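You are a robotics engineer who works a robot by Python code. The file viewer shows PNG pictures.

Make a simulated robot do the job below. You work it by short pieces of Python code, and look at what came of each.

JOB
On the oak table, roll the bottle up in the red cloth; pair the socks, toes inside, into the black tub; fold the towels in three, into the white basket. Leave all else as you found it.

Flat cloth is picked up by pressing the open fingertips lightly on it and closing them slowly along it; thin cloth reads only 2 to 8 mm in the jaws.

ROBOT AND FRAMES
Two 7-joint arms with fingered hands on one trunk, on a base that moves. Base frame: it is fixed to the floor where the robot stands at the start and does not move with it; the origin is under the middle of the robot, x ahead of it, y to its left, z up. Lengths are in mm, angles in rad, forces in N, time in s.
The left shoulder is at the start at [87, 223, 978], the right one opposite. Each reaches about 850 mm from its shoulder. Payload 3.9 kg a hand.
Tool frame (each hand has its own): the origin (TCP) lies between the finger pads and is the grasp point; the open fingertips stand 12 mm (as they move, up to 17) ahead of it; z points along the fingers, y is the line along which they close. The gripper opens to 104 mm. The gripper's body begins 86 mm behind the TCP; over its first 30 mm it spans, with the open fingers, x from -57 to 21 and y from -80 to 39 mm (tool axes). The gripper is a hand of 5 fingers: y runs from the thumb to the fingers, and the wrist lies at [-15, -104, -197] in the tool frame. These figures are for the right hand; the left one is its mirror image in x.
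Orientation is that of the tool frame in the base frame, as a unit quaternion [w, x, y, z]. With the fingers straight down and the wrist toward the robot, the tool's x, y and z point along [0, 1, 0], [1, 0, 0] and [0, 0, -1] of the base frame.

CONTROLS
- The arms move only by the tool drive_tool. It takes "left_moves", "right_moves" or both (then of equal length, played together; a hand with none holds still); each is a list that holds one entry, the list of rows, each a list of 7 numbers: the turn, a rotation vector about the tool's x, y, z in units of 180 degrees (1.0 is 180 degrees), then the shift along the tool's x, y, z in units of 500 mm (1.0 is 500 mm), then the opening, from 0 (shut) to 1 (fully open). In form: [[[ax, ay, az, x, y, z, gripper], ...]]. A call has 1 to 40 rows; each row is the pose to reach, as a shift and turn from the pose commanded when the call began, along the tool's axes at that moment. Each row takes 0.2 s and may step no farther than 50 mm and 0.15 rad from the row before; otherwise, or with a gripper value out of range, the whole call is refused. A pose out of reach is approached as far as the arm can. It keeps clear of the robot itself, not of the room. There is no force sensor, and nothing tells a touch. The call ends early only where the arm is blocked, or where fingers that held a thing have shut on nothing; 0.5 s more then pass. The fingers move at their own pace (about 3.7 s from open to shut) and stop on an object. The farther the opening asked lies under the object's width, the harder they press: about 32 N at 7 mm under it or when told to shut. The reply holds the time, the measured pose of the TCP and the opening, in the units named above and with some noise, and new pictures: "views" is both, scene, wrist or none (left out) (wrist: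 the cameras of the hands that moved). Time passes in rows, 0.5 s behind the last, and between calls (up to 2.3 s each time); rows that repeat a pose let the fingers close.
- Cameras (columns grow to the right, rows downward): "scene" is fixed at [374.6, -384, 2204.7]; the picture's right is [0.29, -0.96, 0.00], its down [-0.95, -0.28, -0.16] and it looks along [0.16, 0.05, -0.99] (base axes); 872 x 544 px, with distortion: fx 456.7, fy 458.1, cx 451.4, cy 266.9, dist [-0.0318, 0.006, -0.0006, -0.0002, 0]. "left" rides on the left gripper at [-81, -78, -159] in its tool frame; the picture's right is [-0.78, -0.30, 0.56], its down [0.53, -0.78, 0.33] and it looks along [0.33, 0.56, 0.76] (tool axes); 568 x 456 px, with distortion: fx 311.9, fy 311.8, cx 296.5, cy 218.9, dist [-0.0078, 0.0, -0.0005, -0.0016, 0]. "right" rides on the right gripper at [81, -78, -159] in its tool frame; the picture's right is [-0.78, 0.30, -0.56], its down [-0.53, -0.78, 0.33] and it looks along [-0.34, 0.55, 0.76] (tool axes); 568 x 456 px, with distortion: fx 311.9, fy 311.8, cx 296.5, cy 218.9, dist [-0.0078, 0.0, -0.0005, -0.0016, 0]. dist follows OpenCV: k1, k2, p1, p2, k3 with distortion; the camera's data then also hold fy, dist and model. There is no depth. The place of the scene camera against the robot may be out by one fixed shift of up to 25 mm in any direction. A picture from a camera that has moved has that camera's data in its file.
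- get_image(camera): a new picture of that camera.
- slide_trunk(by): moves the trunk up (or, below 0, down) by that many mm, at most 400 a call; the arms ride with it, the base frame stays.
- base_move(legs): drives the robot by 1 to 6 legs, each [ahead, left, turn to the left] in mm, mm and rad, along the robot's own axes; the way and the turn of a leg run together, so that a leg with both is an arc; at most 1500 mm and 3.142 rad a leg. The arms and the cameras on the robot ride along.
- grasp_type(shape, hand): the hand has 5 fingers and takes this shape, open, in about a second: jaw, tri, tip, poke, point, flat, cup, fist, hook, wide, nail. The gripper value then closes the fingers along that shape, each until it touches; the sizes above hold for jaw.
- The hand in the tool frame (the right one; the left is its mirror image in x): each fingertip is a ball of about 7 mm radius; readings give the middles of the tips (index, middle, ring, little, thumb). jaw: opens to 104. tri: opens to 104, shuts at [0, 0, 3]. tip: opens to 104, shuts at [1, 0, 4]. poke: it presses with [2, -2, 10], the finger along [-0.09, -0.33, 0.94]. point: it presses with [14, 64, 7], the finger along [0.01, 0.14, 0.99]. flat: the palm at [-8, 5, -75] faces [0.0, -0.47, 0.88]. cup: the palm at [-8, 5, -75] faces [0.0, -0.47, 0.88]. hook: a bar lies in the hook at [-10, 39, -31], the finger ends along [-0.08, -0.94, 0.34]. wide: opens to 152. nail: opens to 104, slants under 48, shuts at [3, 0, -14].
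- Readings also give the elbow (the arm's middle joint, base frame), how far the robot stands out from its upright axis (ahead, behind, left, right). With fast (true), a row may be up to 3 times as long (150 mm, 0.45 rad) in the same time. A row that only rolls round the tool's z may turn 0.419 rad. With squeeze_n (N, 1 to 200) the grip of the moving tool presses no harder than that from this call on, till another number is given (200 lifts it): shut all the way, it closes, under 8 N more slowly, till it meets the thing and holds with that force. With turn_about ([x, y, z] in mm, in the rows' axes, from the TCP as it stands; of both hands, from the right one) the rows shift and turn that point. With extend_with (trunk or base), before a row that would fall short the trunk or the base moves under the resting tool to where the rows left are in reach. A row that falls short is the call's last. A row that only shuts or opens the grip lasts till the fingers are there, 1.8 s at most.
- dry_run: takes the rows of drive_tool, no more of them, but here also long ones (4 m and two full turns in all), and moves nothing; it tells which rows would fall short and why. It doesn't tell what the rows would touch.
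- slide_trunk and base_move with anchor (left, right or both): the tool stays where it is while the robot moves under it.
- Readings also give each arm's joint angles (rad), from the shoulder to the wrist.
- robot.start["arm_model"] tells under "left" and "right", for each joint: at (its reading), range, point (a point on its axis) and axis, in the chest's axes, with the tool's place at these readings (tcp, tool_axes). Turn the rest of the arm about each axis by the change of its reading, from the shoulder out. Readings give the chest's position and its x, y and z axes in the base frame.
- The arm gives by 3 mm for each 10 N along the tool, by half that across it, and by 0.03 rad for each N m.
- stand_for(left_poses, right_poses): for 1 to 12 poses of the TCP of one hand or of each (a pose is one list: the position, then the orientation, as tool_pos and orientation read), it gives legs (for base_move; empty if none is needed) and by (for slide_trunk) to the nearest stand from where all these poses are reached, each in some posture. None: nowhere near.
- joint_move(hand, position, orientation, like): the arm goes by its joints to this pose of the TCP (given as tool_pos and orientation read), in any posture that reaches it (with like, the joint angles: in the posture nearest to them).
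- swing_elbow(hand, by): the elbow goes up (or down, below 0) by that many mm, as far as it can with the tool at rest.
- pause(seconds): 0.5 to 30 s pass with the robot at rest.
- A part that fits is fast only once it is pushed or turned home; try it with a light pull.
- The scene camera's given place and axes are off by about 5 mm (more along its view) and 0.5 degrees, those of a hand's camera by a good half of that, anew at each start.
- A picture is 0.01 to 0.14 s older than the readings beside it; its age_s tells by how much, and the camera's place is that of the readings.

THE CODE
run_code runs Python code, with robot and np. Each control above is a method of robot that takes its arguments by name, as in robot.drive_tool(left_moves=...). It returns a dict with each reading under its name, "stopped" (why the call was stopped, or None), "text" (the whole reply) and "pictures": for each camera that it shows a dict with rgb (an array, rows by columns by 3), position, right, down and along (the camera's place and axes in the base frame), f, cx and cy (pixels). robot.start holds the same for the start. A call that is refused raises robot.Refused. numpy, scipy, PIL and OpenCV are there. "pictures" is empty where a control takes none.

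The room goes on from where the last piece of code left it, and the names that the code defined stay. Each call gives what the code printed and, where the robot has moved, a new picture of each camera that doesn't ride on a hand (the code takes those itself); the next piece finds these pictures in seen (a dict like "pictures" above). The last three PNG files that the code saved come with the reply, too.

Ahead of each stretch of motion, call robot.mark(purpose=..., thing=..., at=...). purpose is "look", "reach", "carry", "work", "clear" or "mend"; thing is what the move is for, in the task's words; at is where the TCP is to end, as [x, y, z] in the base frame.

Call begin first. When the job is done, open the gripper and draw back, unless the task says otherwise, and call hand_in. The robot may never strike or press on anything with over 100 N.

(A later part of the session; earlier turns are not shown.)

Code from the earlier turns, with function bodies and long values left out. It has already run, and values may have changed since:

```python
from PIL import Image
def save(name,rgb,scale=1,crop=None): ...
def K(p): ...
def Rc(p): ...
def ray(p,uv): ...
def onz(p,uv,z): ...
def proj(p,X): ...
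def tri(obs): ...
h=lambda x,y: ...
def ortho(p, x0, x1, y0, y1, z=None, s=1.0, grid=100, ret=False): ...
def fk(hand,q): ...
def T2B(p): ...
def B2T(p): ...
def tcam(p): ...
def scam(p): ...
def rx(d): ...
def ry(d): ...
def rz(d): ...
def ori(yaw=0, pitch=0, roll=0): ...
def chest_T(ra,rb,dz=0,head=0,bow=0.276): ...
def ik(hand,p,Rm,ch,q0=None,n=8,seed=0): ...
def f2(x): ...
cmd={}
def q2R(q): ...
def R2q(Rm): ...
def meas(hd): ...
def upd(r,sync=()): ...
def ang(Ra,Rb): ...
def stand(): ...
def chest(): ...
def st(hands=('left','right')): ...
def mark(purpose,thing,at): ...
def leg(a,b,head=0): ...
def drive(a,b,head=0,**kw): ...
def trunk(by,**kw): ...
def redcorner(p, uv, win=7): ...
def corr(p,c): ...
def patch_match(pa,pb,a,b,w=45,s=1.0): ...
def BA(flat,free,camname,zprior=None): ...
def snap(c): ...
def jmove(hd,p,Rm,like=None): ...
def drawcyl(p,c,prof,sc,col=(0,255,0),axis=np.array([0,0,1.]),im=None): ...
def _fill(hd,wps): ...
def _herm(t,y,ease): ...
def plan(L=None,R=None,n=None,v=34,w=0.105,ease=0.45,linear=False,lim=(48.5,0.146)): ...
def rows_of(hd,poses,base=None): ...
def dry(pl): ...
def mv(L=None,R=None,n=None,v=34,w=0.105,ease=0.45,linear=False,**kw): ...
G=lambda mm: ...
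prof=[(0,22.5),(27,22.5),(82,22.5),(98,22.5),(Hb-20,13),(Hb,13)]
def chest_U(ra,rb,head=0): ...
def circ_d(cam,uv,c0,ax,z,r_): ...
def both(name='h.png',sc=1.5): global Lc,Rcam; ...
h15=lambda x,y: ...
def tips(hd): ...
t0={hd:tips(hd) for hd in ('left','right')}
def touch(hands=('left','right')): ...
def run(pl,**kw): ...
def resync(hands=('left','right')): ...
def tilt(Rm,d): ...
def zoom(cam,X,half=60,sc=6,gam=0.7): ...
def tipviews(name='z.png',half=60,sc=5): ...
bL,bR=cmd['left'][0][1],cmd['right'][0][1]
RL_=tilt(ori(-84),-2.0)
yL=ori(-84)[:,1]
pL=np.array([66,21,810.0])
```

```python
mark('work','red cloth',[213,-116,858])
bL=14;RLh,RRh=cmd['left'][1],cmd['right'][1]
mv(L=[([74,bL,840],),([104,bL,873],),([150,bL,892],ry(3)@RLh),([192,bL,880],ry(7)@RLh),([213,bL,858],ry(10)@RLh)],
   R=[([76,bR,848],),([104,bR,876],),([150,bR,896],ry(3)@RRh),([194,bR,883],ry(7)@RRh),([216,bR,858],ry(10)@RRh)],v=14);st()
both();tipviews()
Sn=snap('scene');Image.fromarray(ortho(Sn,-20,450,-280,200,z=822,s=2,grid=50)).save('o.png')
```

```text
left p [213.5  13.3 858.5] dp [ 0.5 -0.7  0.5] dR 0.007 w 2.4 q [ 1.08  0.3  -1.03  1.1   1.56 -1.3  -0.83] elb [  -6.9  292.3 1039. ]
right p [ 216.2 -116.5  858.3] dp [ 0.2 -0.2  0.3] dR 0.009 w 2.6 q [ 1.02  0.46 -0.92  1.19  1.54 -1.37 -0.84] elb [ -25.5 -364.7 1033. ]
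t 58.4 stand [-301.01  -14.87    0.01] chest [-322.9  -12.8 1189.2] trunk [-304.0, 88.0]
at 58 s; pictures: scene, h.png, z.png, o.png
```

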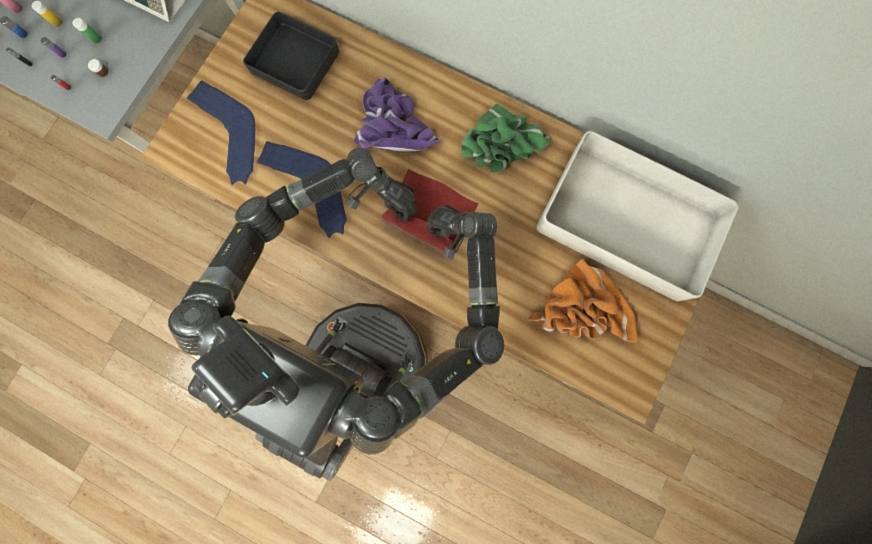

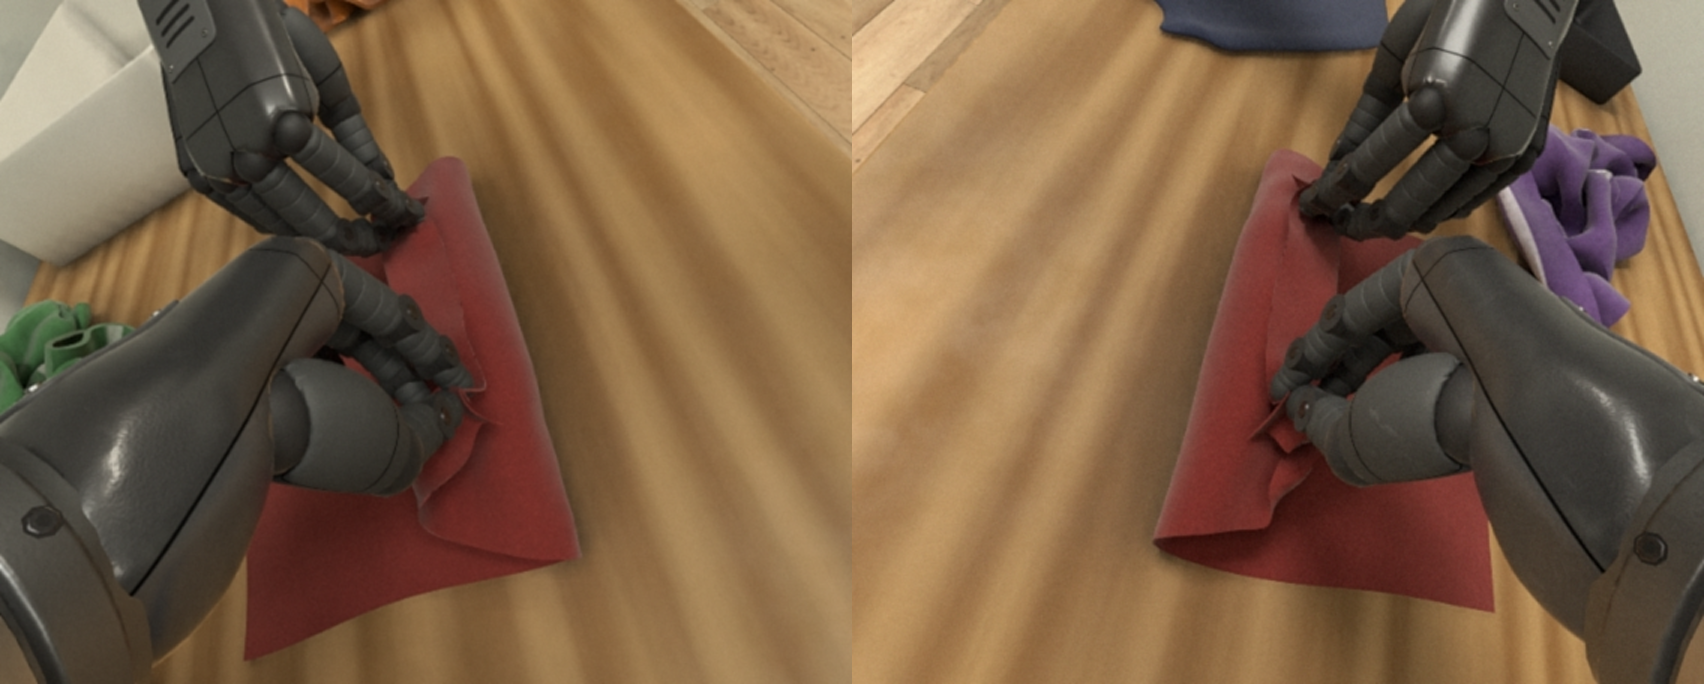

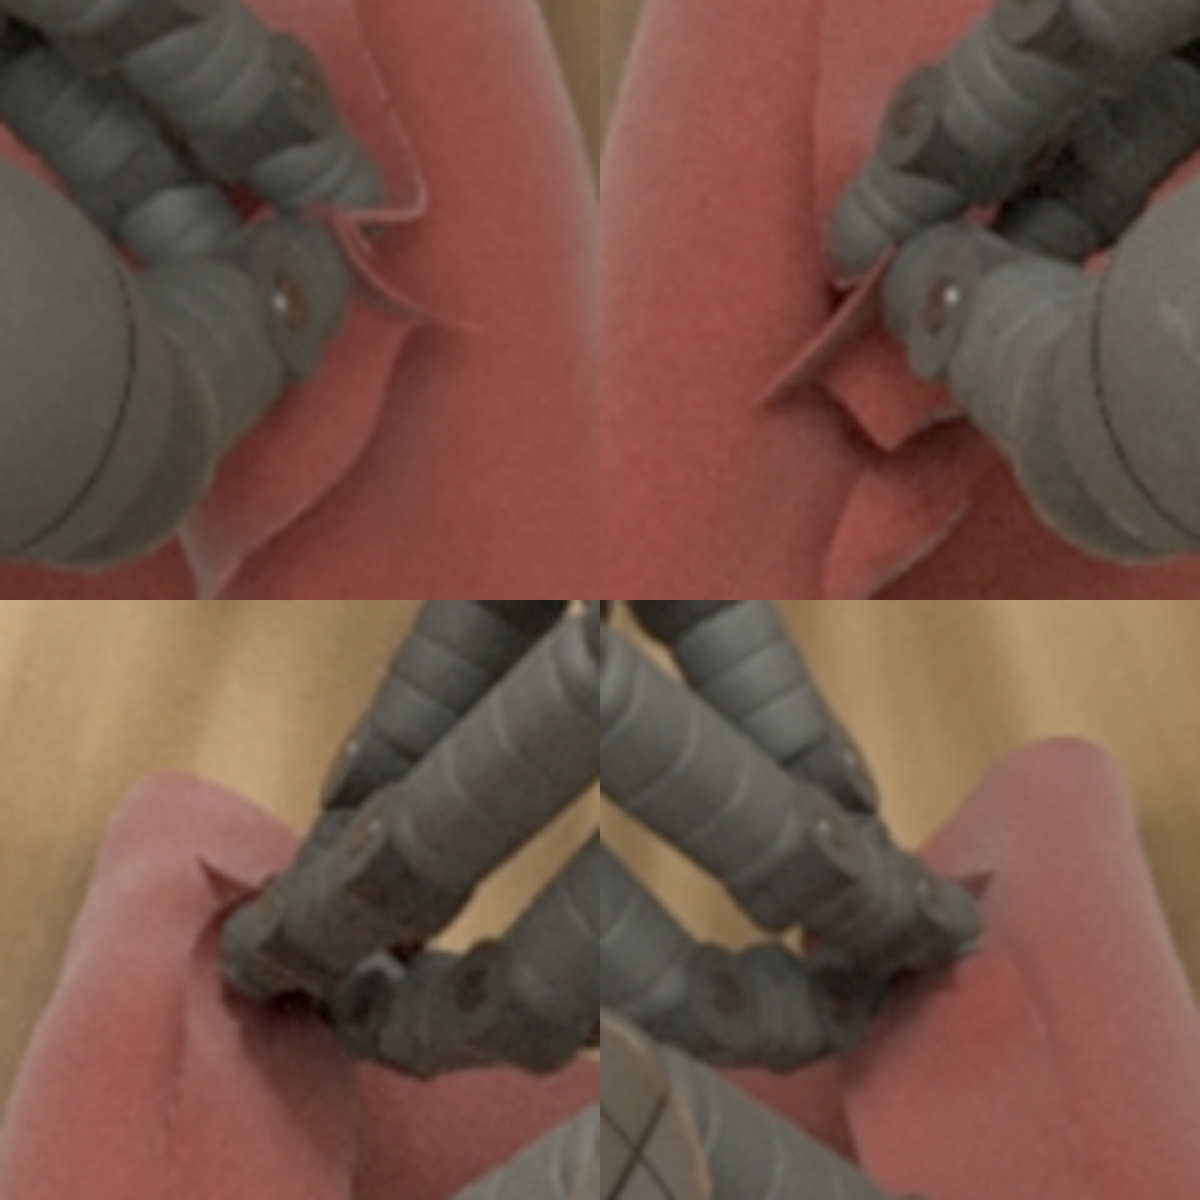

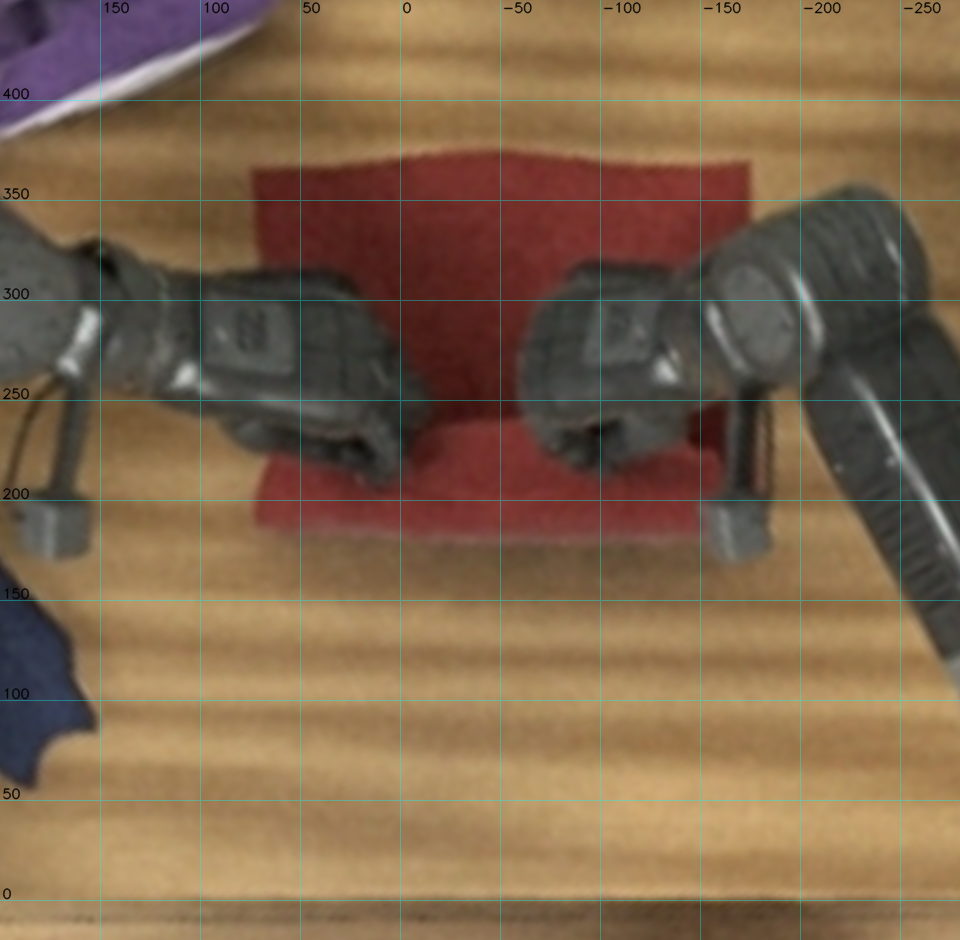

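```python
mark('clear','red cloth',[205,-55,915])
RLh,RRh=cmd['left'][1],cmd['right'][1]
pl=plan(L=[([224,16,864],None,0),([228,20,868],None,G(28)),([222,50,915],None,G(45)),([215,200,930],ori(-85),G(55))],
        R=[([227,-118,864],None,0),([231,-122,868],None,G(28)),([224,-135,915],ry(5)@ori(65),G(45)),([205,-58,920],ori(0,10),G(78))],n=[2,5,4,None],v=25)
run(pl);st()
both()
Sn=snap('scene');Image.fromarray(ortho(Sn,50,450,-280,200,z=822,s=2,grid=50)).save('o.png')
```

```text
left p [215.2 200.3 930.2] dp [0.2 0.3 0.2] dR 0.004 w 54.1 q [ 1.1   0.71 -0.9   1.34  1.67 -1.44 -1.02] elb [ -56.8  415.2 1075. ]
right p [205.3 -58.1 920.6] dp [ 0.3 -0.1  0.6] dR 0.006 w 78.5 q [ 0.89  0.38 -1.03  1.92  0.22 -1.6   1.07] elb [ -40.5 -339.1  994. ]
t 63.9 stand [-301.01  -14.87    0.01] chest [-323.6  -11.4 1189.3] trunk [-304.0, 88.0]
at 64 s; pictures: scene, h.png, o.png
```

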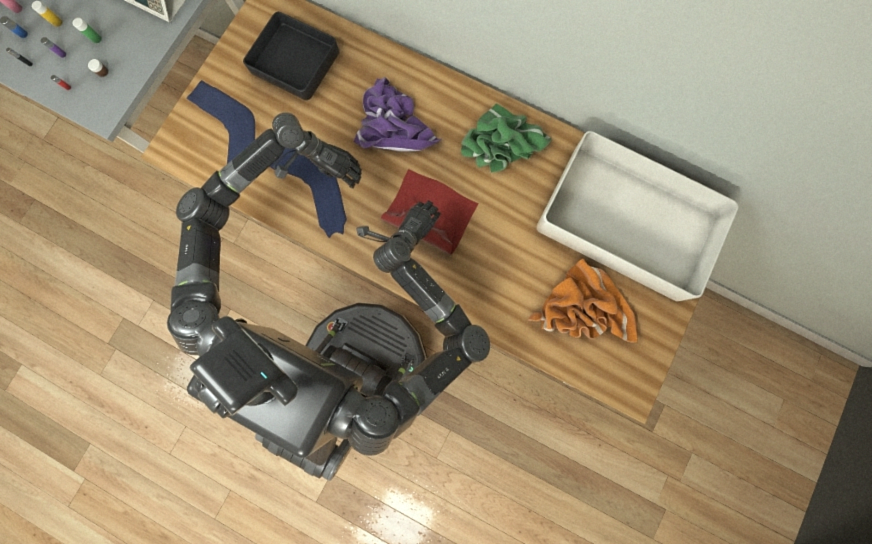

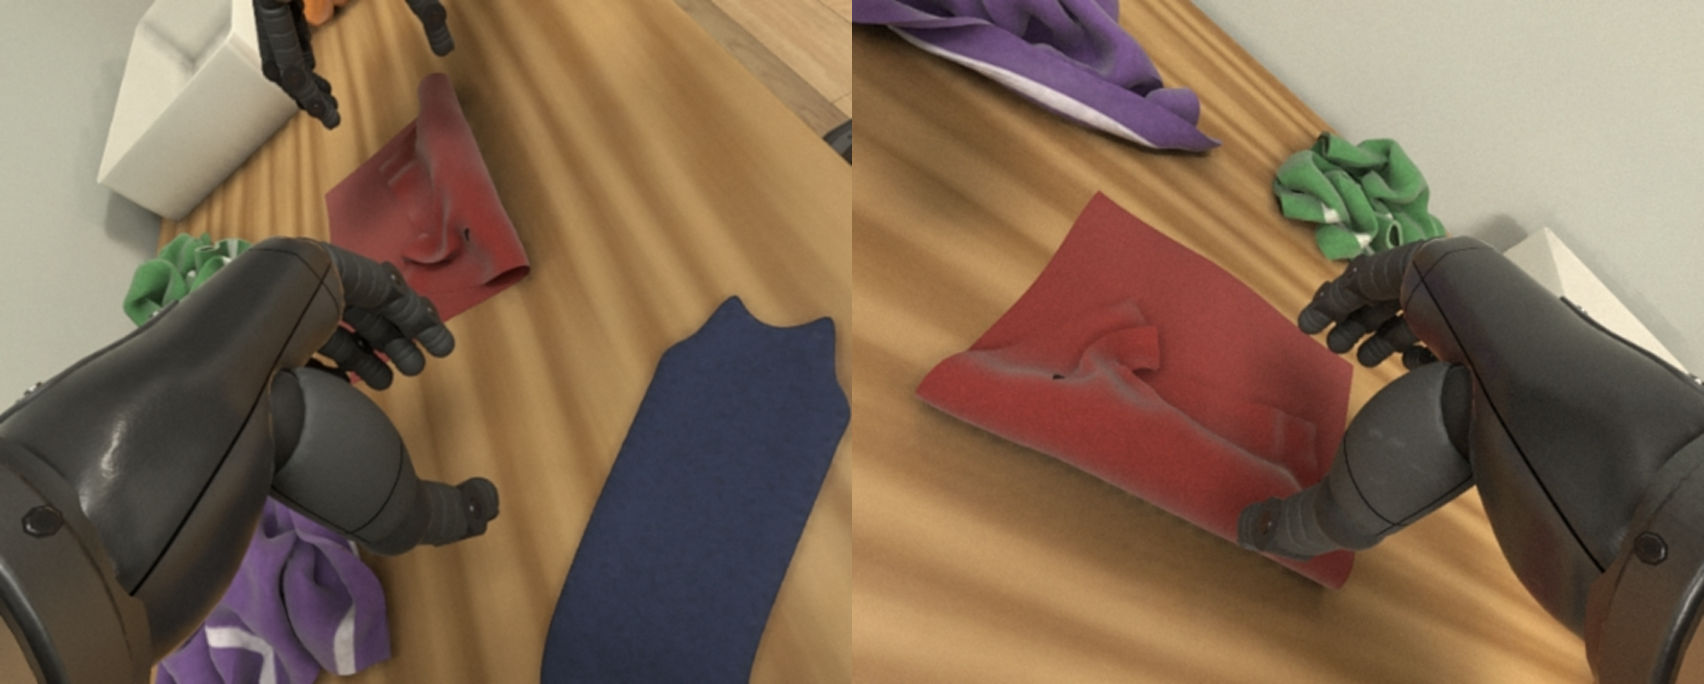

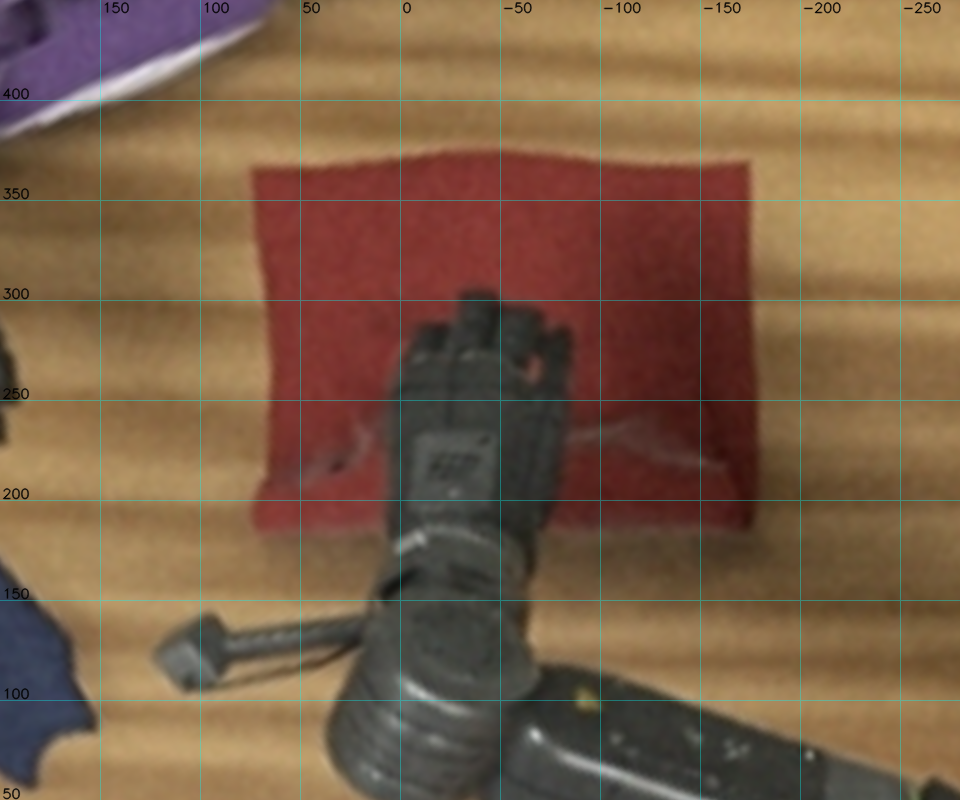

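```python
def enh(im,lo=20,hi=200):
    return np.clip((im.astype(np.float32)-lo)*255/(hi-lo),0,255).astype(np.uint8)
a=enh(ortho(Rcam,150,400,-200,100,z=804,s=2.8,grid=50));b=enh(ortho(Lc,150,400,-200,100,z=804,s=2.8,grid=50))
Image.fromarray(np.hstack([a,b])).save('o.png')
c0=np.array([206,-114,823.]);ax=np.array([0,1.,0])
a=drawcyl(Rcam,c0,prof,4,axis=ax)[650:1650,100:1500];b=drawcyl(Lc,c0,prof,4,axis=ax)[100:1100,800:1500]
Image.fromarray(enh(np.hstack([a,b]))).save('a.png')
```

```text
at 64 s; pictures: o.png
```

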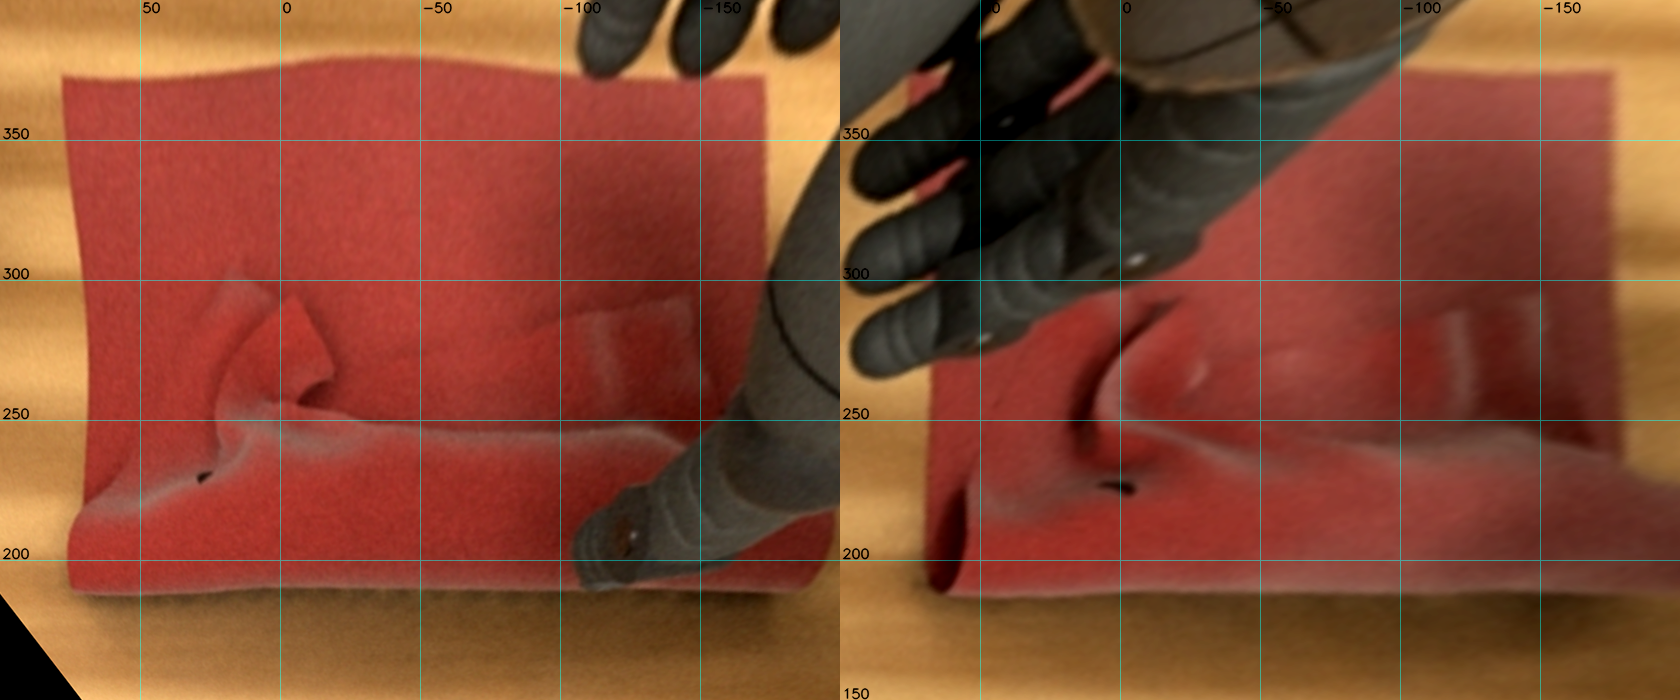

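```python
mark('reach','bottle in the red cloth',[190,-62,810])
r=upd(robot.grasp_type(shape='flat',hand='right'));cmd['right'][2]=1.0
print(r['text'])
both()
```

```text
time: 64.8
left_tool_pos: [740.1, 63.0, 930.3]
left_orientation: [0.0, 0.999, -0.051, -0.002]
left_gripper_width: 54.1
left_shape: jaw
left_fingertips: [[-5.9, 34.2, 4.4], [11.1, 33.9, 4.5], [28.0, 35.0, 0.3], [43.1, 37.1, -11.9], [0.0, -35.6, 3.3]]
left_joint angles: [1.096, 0.714, -0.899, 1.339, 1.674, -1.44, -1.019]
left_elbow: [513.0, 325.0, 1075.0]
right_tool_pos: [682.1, -188.8, 920.4]
right_orientation: [0.069, 0.766, 0.636, 0.057]
right_gripper_width: 96.1
right_shape: flat
right_fingertips: [[11.4, 93.1, -21.3], [-11.4, 104.7, -16.0], [-31.5, 93.7, -19.9], [-52.6, 70.6, -30.6], [47.6, 51.2, -45.0]]
right_joint angles: [0.89, 0.38, -1.035, 1.916, 0.22, -1.604, 1.075]
right_elbow: [388.0, -419.0, 994.0]
trunk travel left (down, up): [-304.0, 88.0]
robot x, y, heading: [192.7, -51.8, -0.18]
stands out: [620.0, 360.0, 500.0, 400.0]
chest position: [171.2, -44.2, 1189.3]
chest axes: [[0.9833, -0.1792, -0.0309], [0.1793, 0.9838, -0.0009], [0.0306, -0.0047, 0.9995]]
at 65 s; pictures: scene, h.png
```

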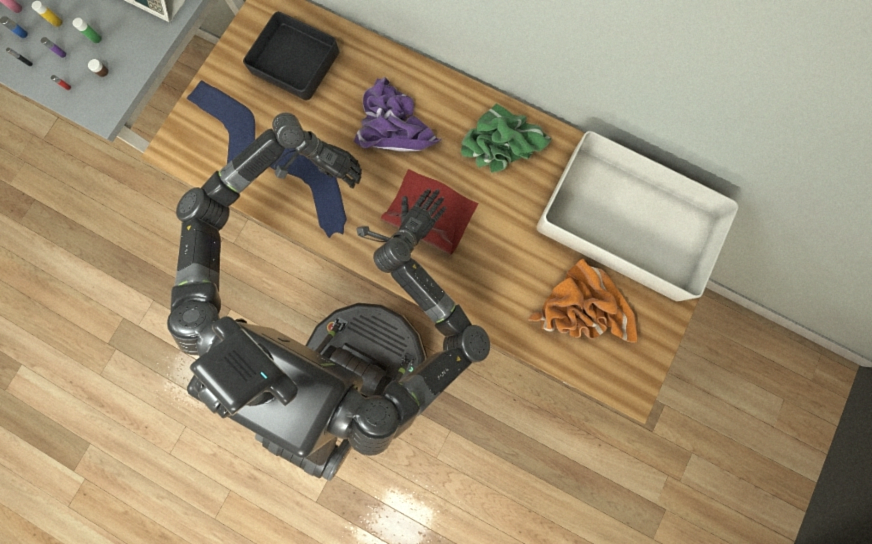

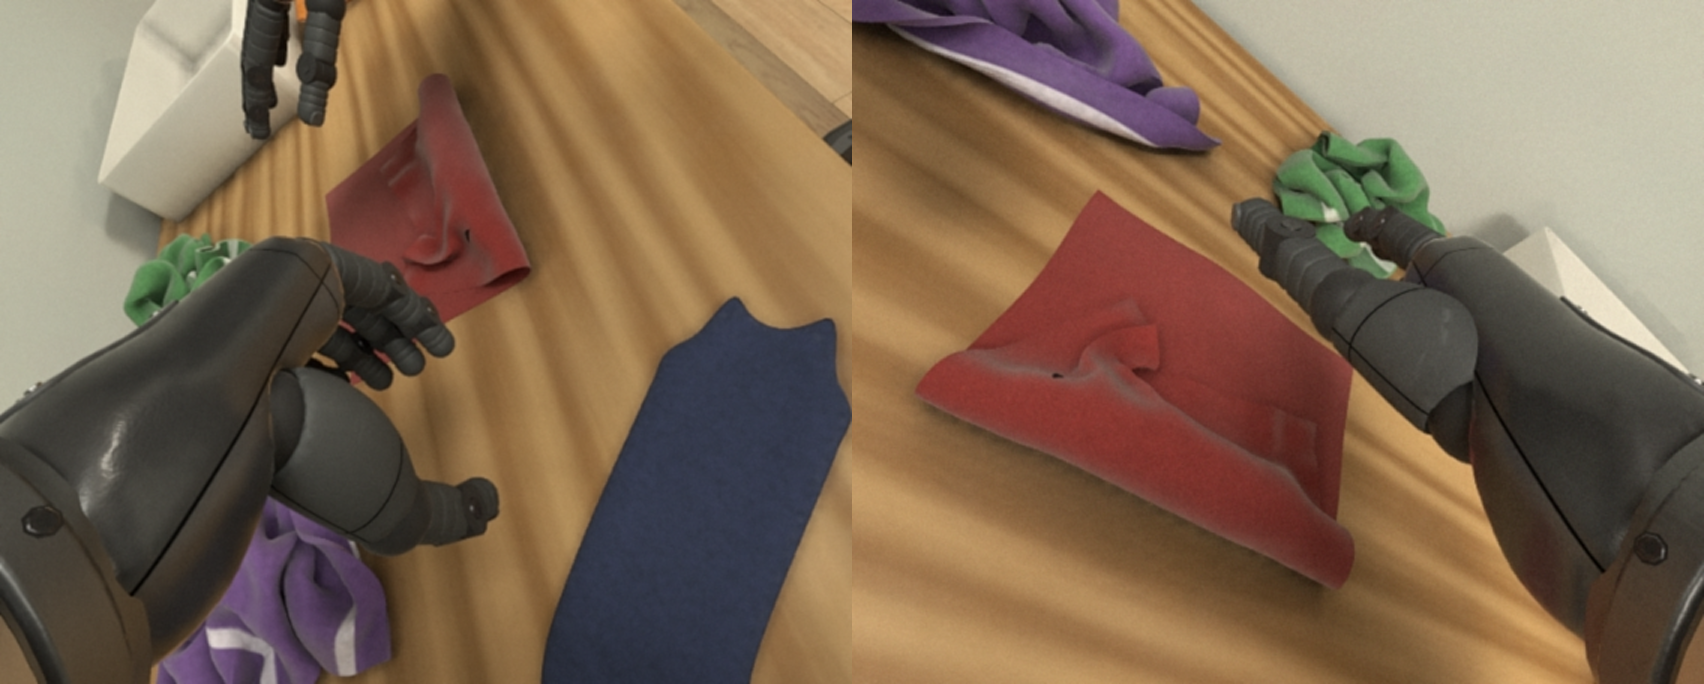

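```python
RF=ori(0,33)
pl=plan(R=[([196,-48,830],RF),([192,-47,800],RF),([192,-47,787],RF)],v=[30,14,5])
dry(pl);run(pl);t0['right']=np.array([[11.4, 93.1, -21.3], [-11.4, 104.7, -16.0], [-31.5, 93.7, -19.9], [-52.6, 70.6, -30.6], [47.6, 51.2, -45.0]])
touch(['right']);st(['right'])
both();Image.fromarray(zoom(Lc,[208,-60,850],100,5,0.8)).save('z.png')
```

```text
10 rows; dry: every row is in reach
right fingertips at the last pose, as now bent (base frame): [[739.0, -177.0, 856.0], [746.0, -201.0, 859.0], [732.0, -219.0, 856.0], [704.0, -236.0, 851.0], [699.0, -132.0, 854.0]]
right cmd z 787.0 dp [0.3 0.4 0. ] drot [-0.001  0.002 -0.001] w 96.1 dtips z [-3.8 -3.5 -4.3 -2.3 -2.2] y [3.3 1.2 3.1 1.5 4.9]
right p [192.3 -46.6 787. ] dp [0.3 0.4 0. ] dR 0.003 w 96.1 q [ 0.59  0.4  -1.31  1.73 -0.58 -1.23  1.51] elb [-115.1 -343.1  929. ]
t 67.5 stand [-301.01  -14.87    0.01] chest [-324.1  -11.4 1189.5] trunk [-304.0, 88.0]
at 67 s; pictures: scene, h.png, z.png
```

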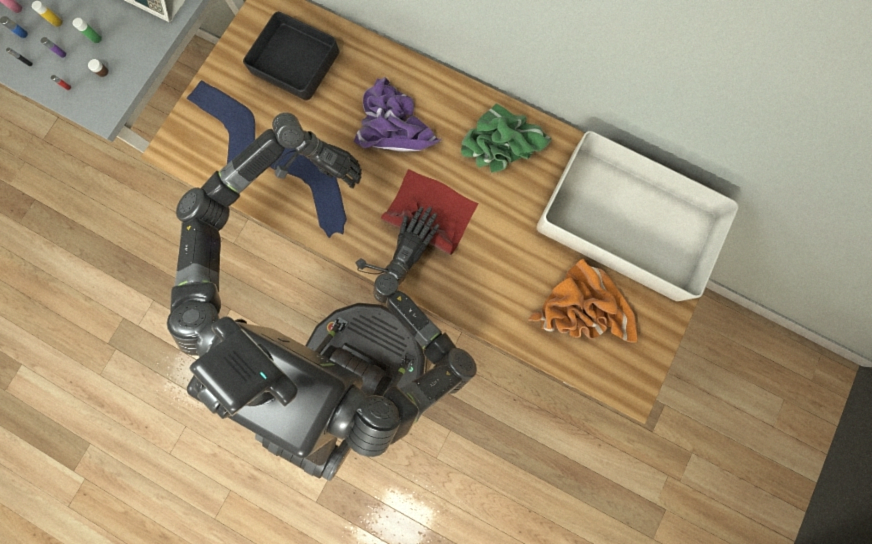

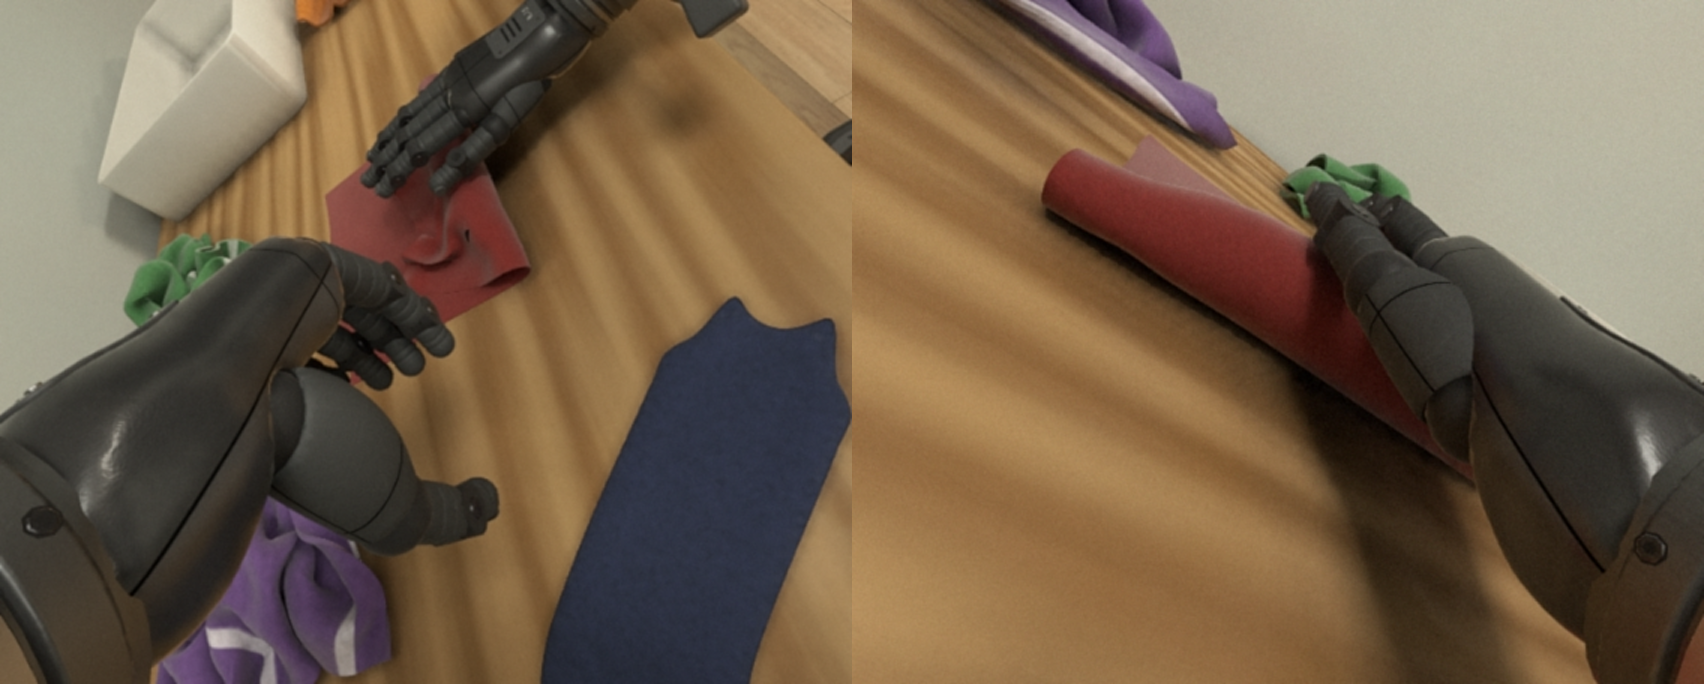

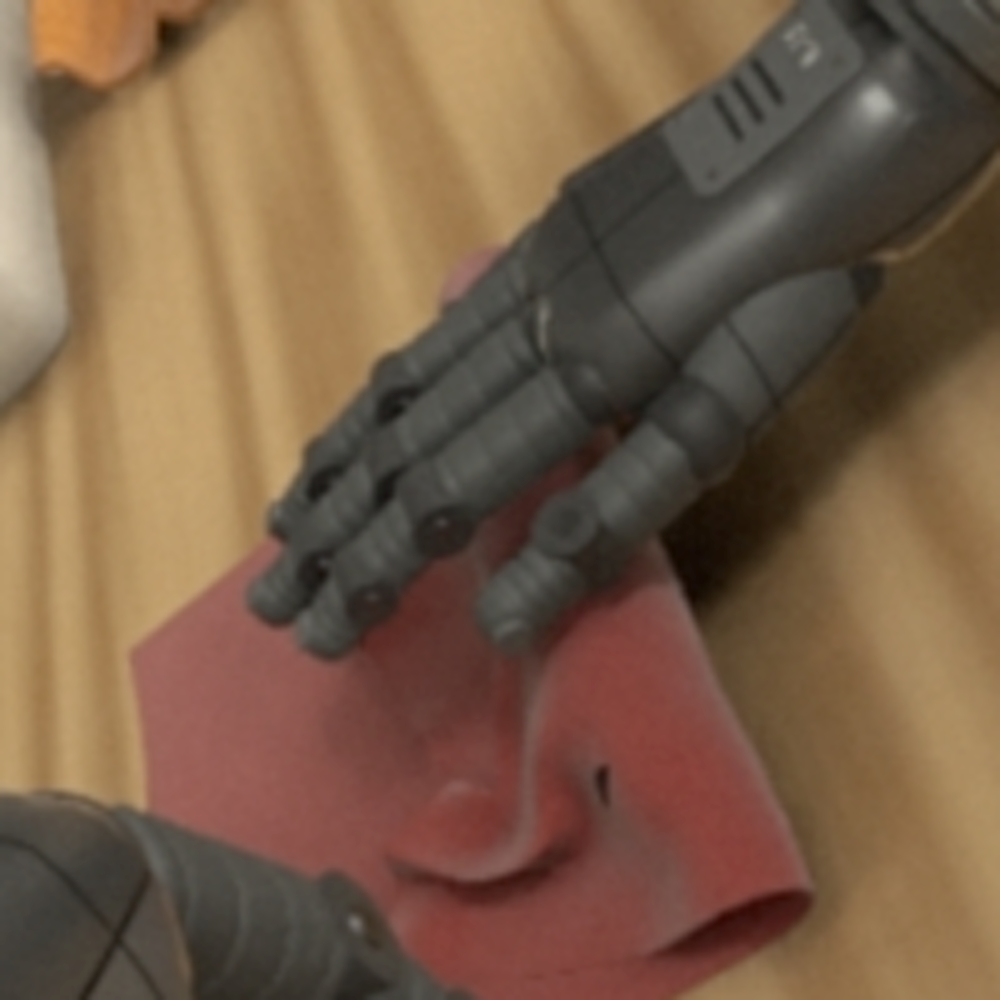

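```python
print(tips('right'))
p,Rm=meas('right');print([p+Rm@t for t in tips('right')])
u0,v0=proj(Lc,[208,-60,850])[0];u0=int(np.clip(u0,100,468))-100;v0=int(np.clip(v0,100,356))-100
zz=lambda x,y:(u0+(x+.5)/5-.5,v0+(y+.5)/5-.5)
print((proj(Lc,[p+Rm@t for t in tips('right')])-[u0,v0])*5)
def onb(cam,uv,b):
    o,d=ray(cam,uv);return o+d*(b-o[1])/d[1]
for nm,uv,b in [('tip',(328,625),-32),('dip',(372,598),-26),('pip',(442,525),-26),('mcp',(590,385),-28),('prox mid',(510,450),-35)]: print(nm,onb(Lc,zz(*uv),b))
```

```text
[[ 11.7  96.4 -25.1]
 [-10.3 105.9 -19.5]
 [-33.2  96.8 -24.2]
 [-55.   72.1 -32.9]
 [ 40.8  56.1 -47.2]]
[array([259.4, -34.8, 860.7]), array([270.4, -56.8, 861.1]), array([260.3, -79.7, 860.1]), array([ 234.9, -101.6,  853.9]), array([213.5,  -5.8, 857.2])]
[[335.1 636.4]
 [287.5 603. ]
 [306.2 525.7]
 [380.4 431.4]
 [517.7 614.3]]
tip [257.  -32.  867.4]
dip [242.  -26.  870.3]
pip [217.7 -26.  874.5]
mcp [173.5 -28.  878.3]
prox mid [197.1 -35.  872.8]
at 67 s; pictures: none, as the robot has not moved
```

```python
t0['right']=tips('right')
RF=rx(-5)@ori(0,37)
print([RF@t for t in tips('right')])
mv(R=[([184,-27,784],RF),([184,-27,774],RF)],n=[3,3]);touch(['right'])
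both();Image.fromarray(zoom(Lc,[208,-60,850],100,5,0.8)).save('z.png')
```

```text
[array([61.9, 18.5, 76.7]), array([72.8, -3.3, 79.9]), array([ 62.7, -26.3,  80.2]), array([ 37.8, -48.7,  74.2]), array([16.4, 46.9, 67.6])]
right cmd z 774.0 dp [0.2 0.5 0.7] drot [-0.002  0.001  0.003] w 96.1 dtips z [0. 0. 0. 0. 0.] y [0. 0. 0. 0. 0.]
at 69 s; pictures: scene, h.png, z.png
```

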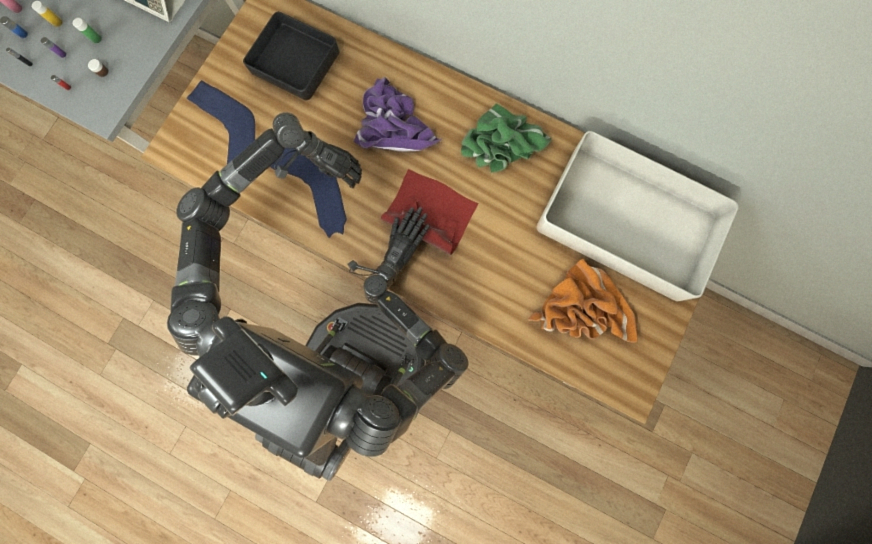

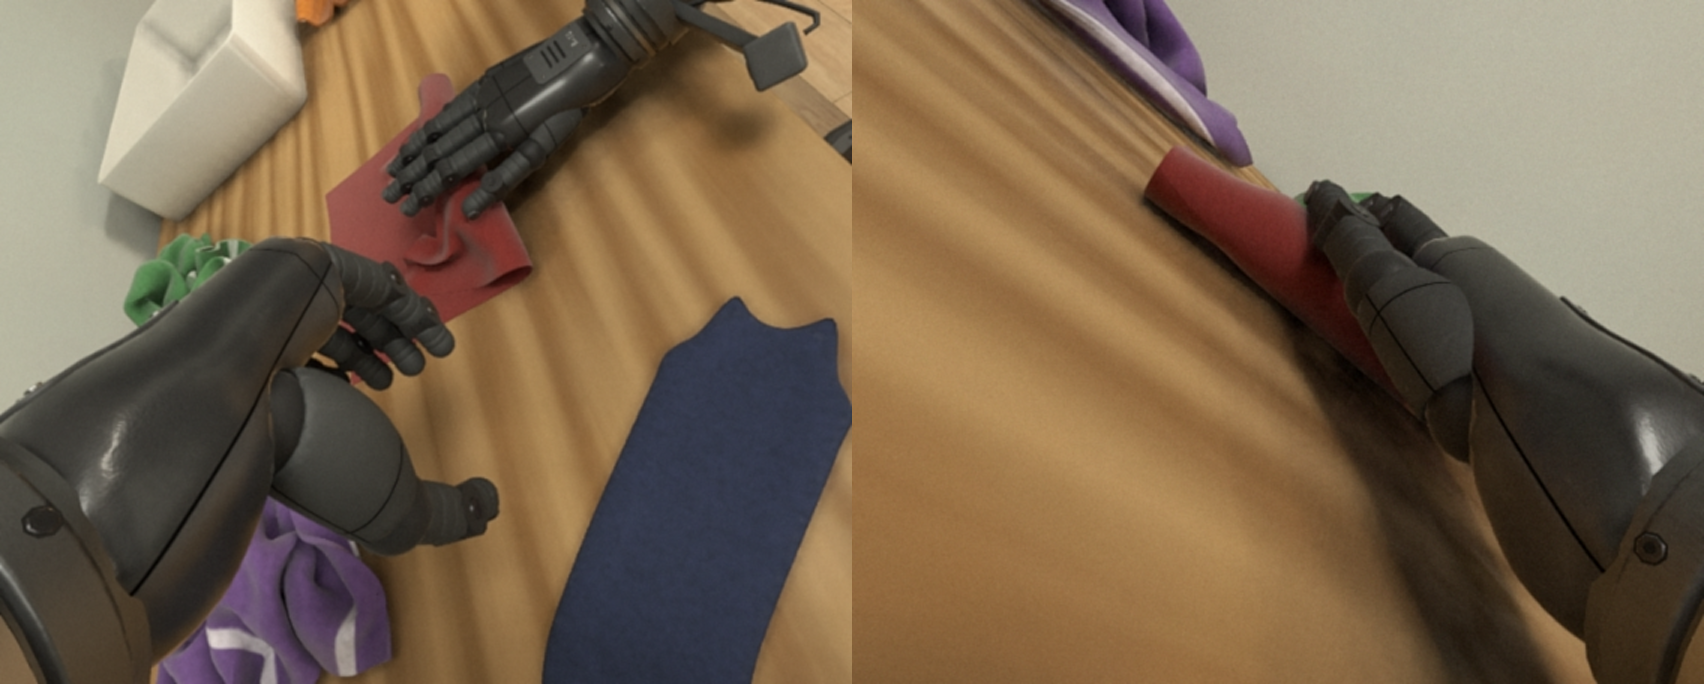

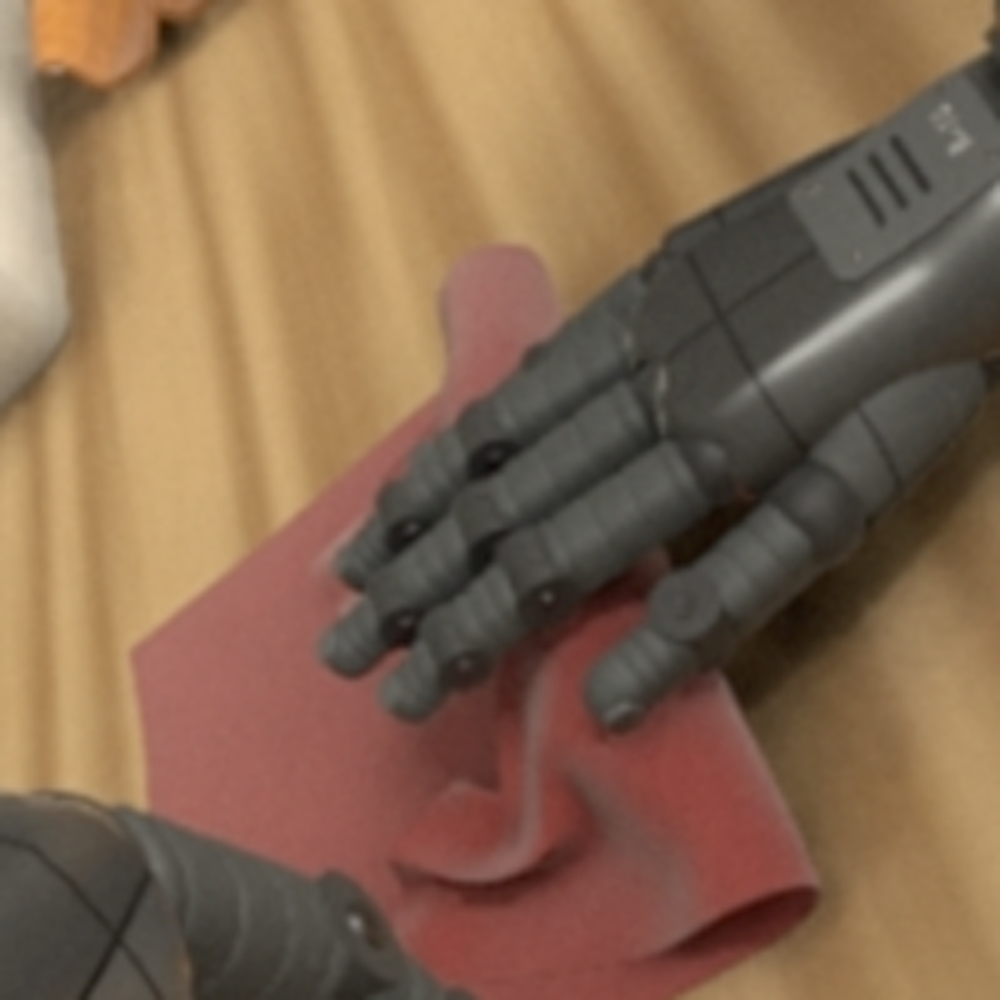

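```python
mark('work','bottle in the red cloth',[108,-27,771])
mv(R=[([182,-27,771],RF),([108,-27,771],RF)],n=[2,7]);touch(['right']);st(['right'])
both();Image.fromarray(enh(zoom(Lc,[208,-60,830],100,5,1))).save('z.png')
Sn=snap('scene');Image.fromarray(enh(ortho(Sn,50,450,-280,200,z=815,s=2,grid=50))).save('o.png')
```

```text
right cmd z 771.0 dp [0.1 0.3 0.5] drot [-0.003  0.002  0.002] w 96.1 dtips z [ 0.   0.   0.  -3.3  0. ] y [0. 0. 0. 4. 0.]
right p [108.1 -26.7 771.5] dp [0.1 0.3 0.5] dR 0.004 w 96.1 q [ 0.47  0.36 -1.46  1.8  -0.83 -1.44  1.52] elb [-148.1 -330.1  906. ]
t 71.7 stand [-301.01  -14.87    0.01] chest [-324.4  -11.3 1189.7] trunk [-304.0, 88.0]
at 72 s; pictures: scene, h.png, z.png, o.png
```

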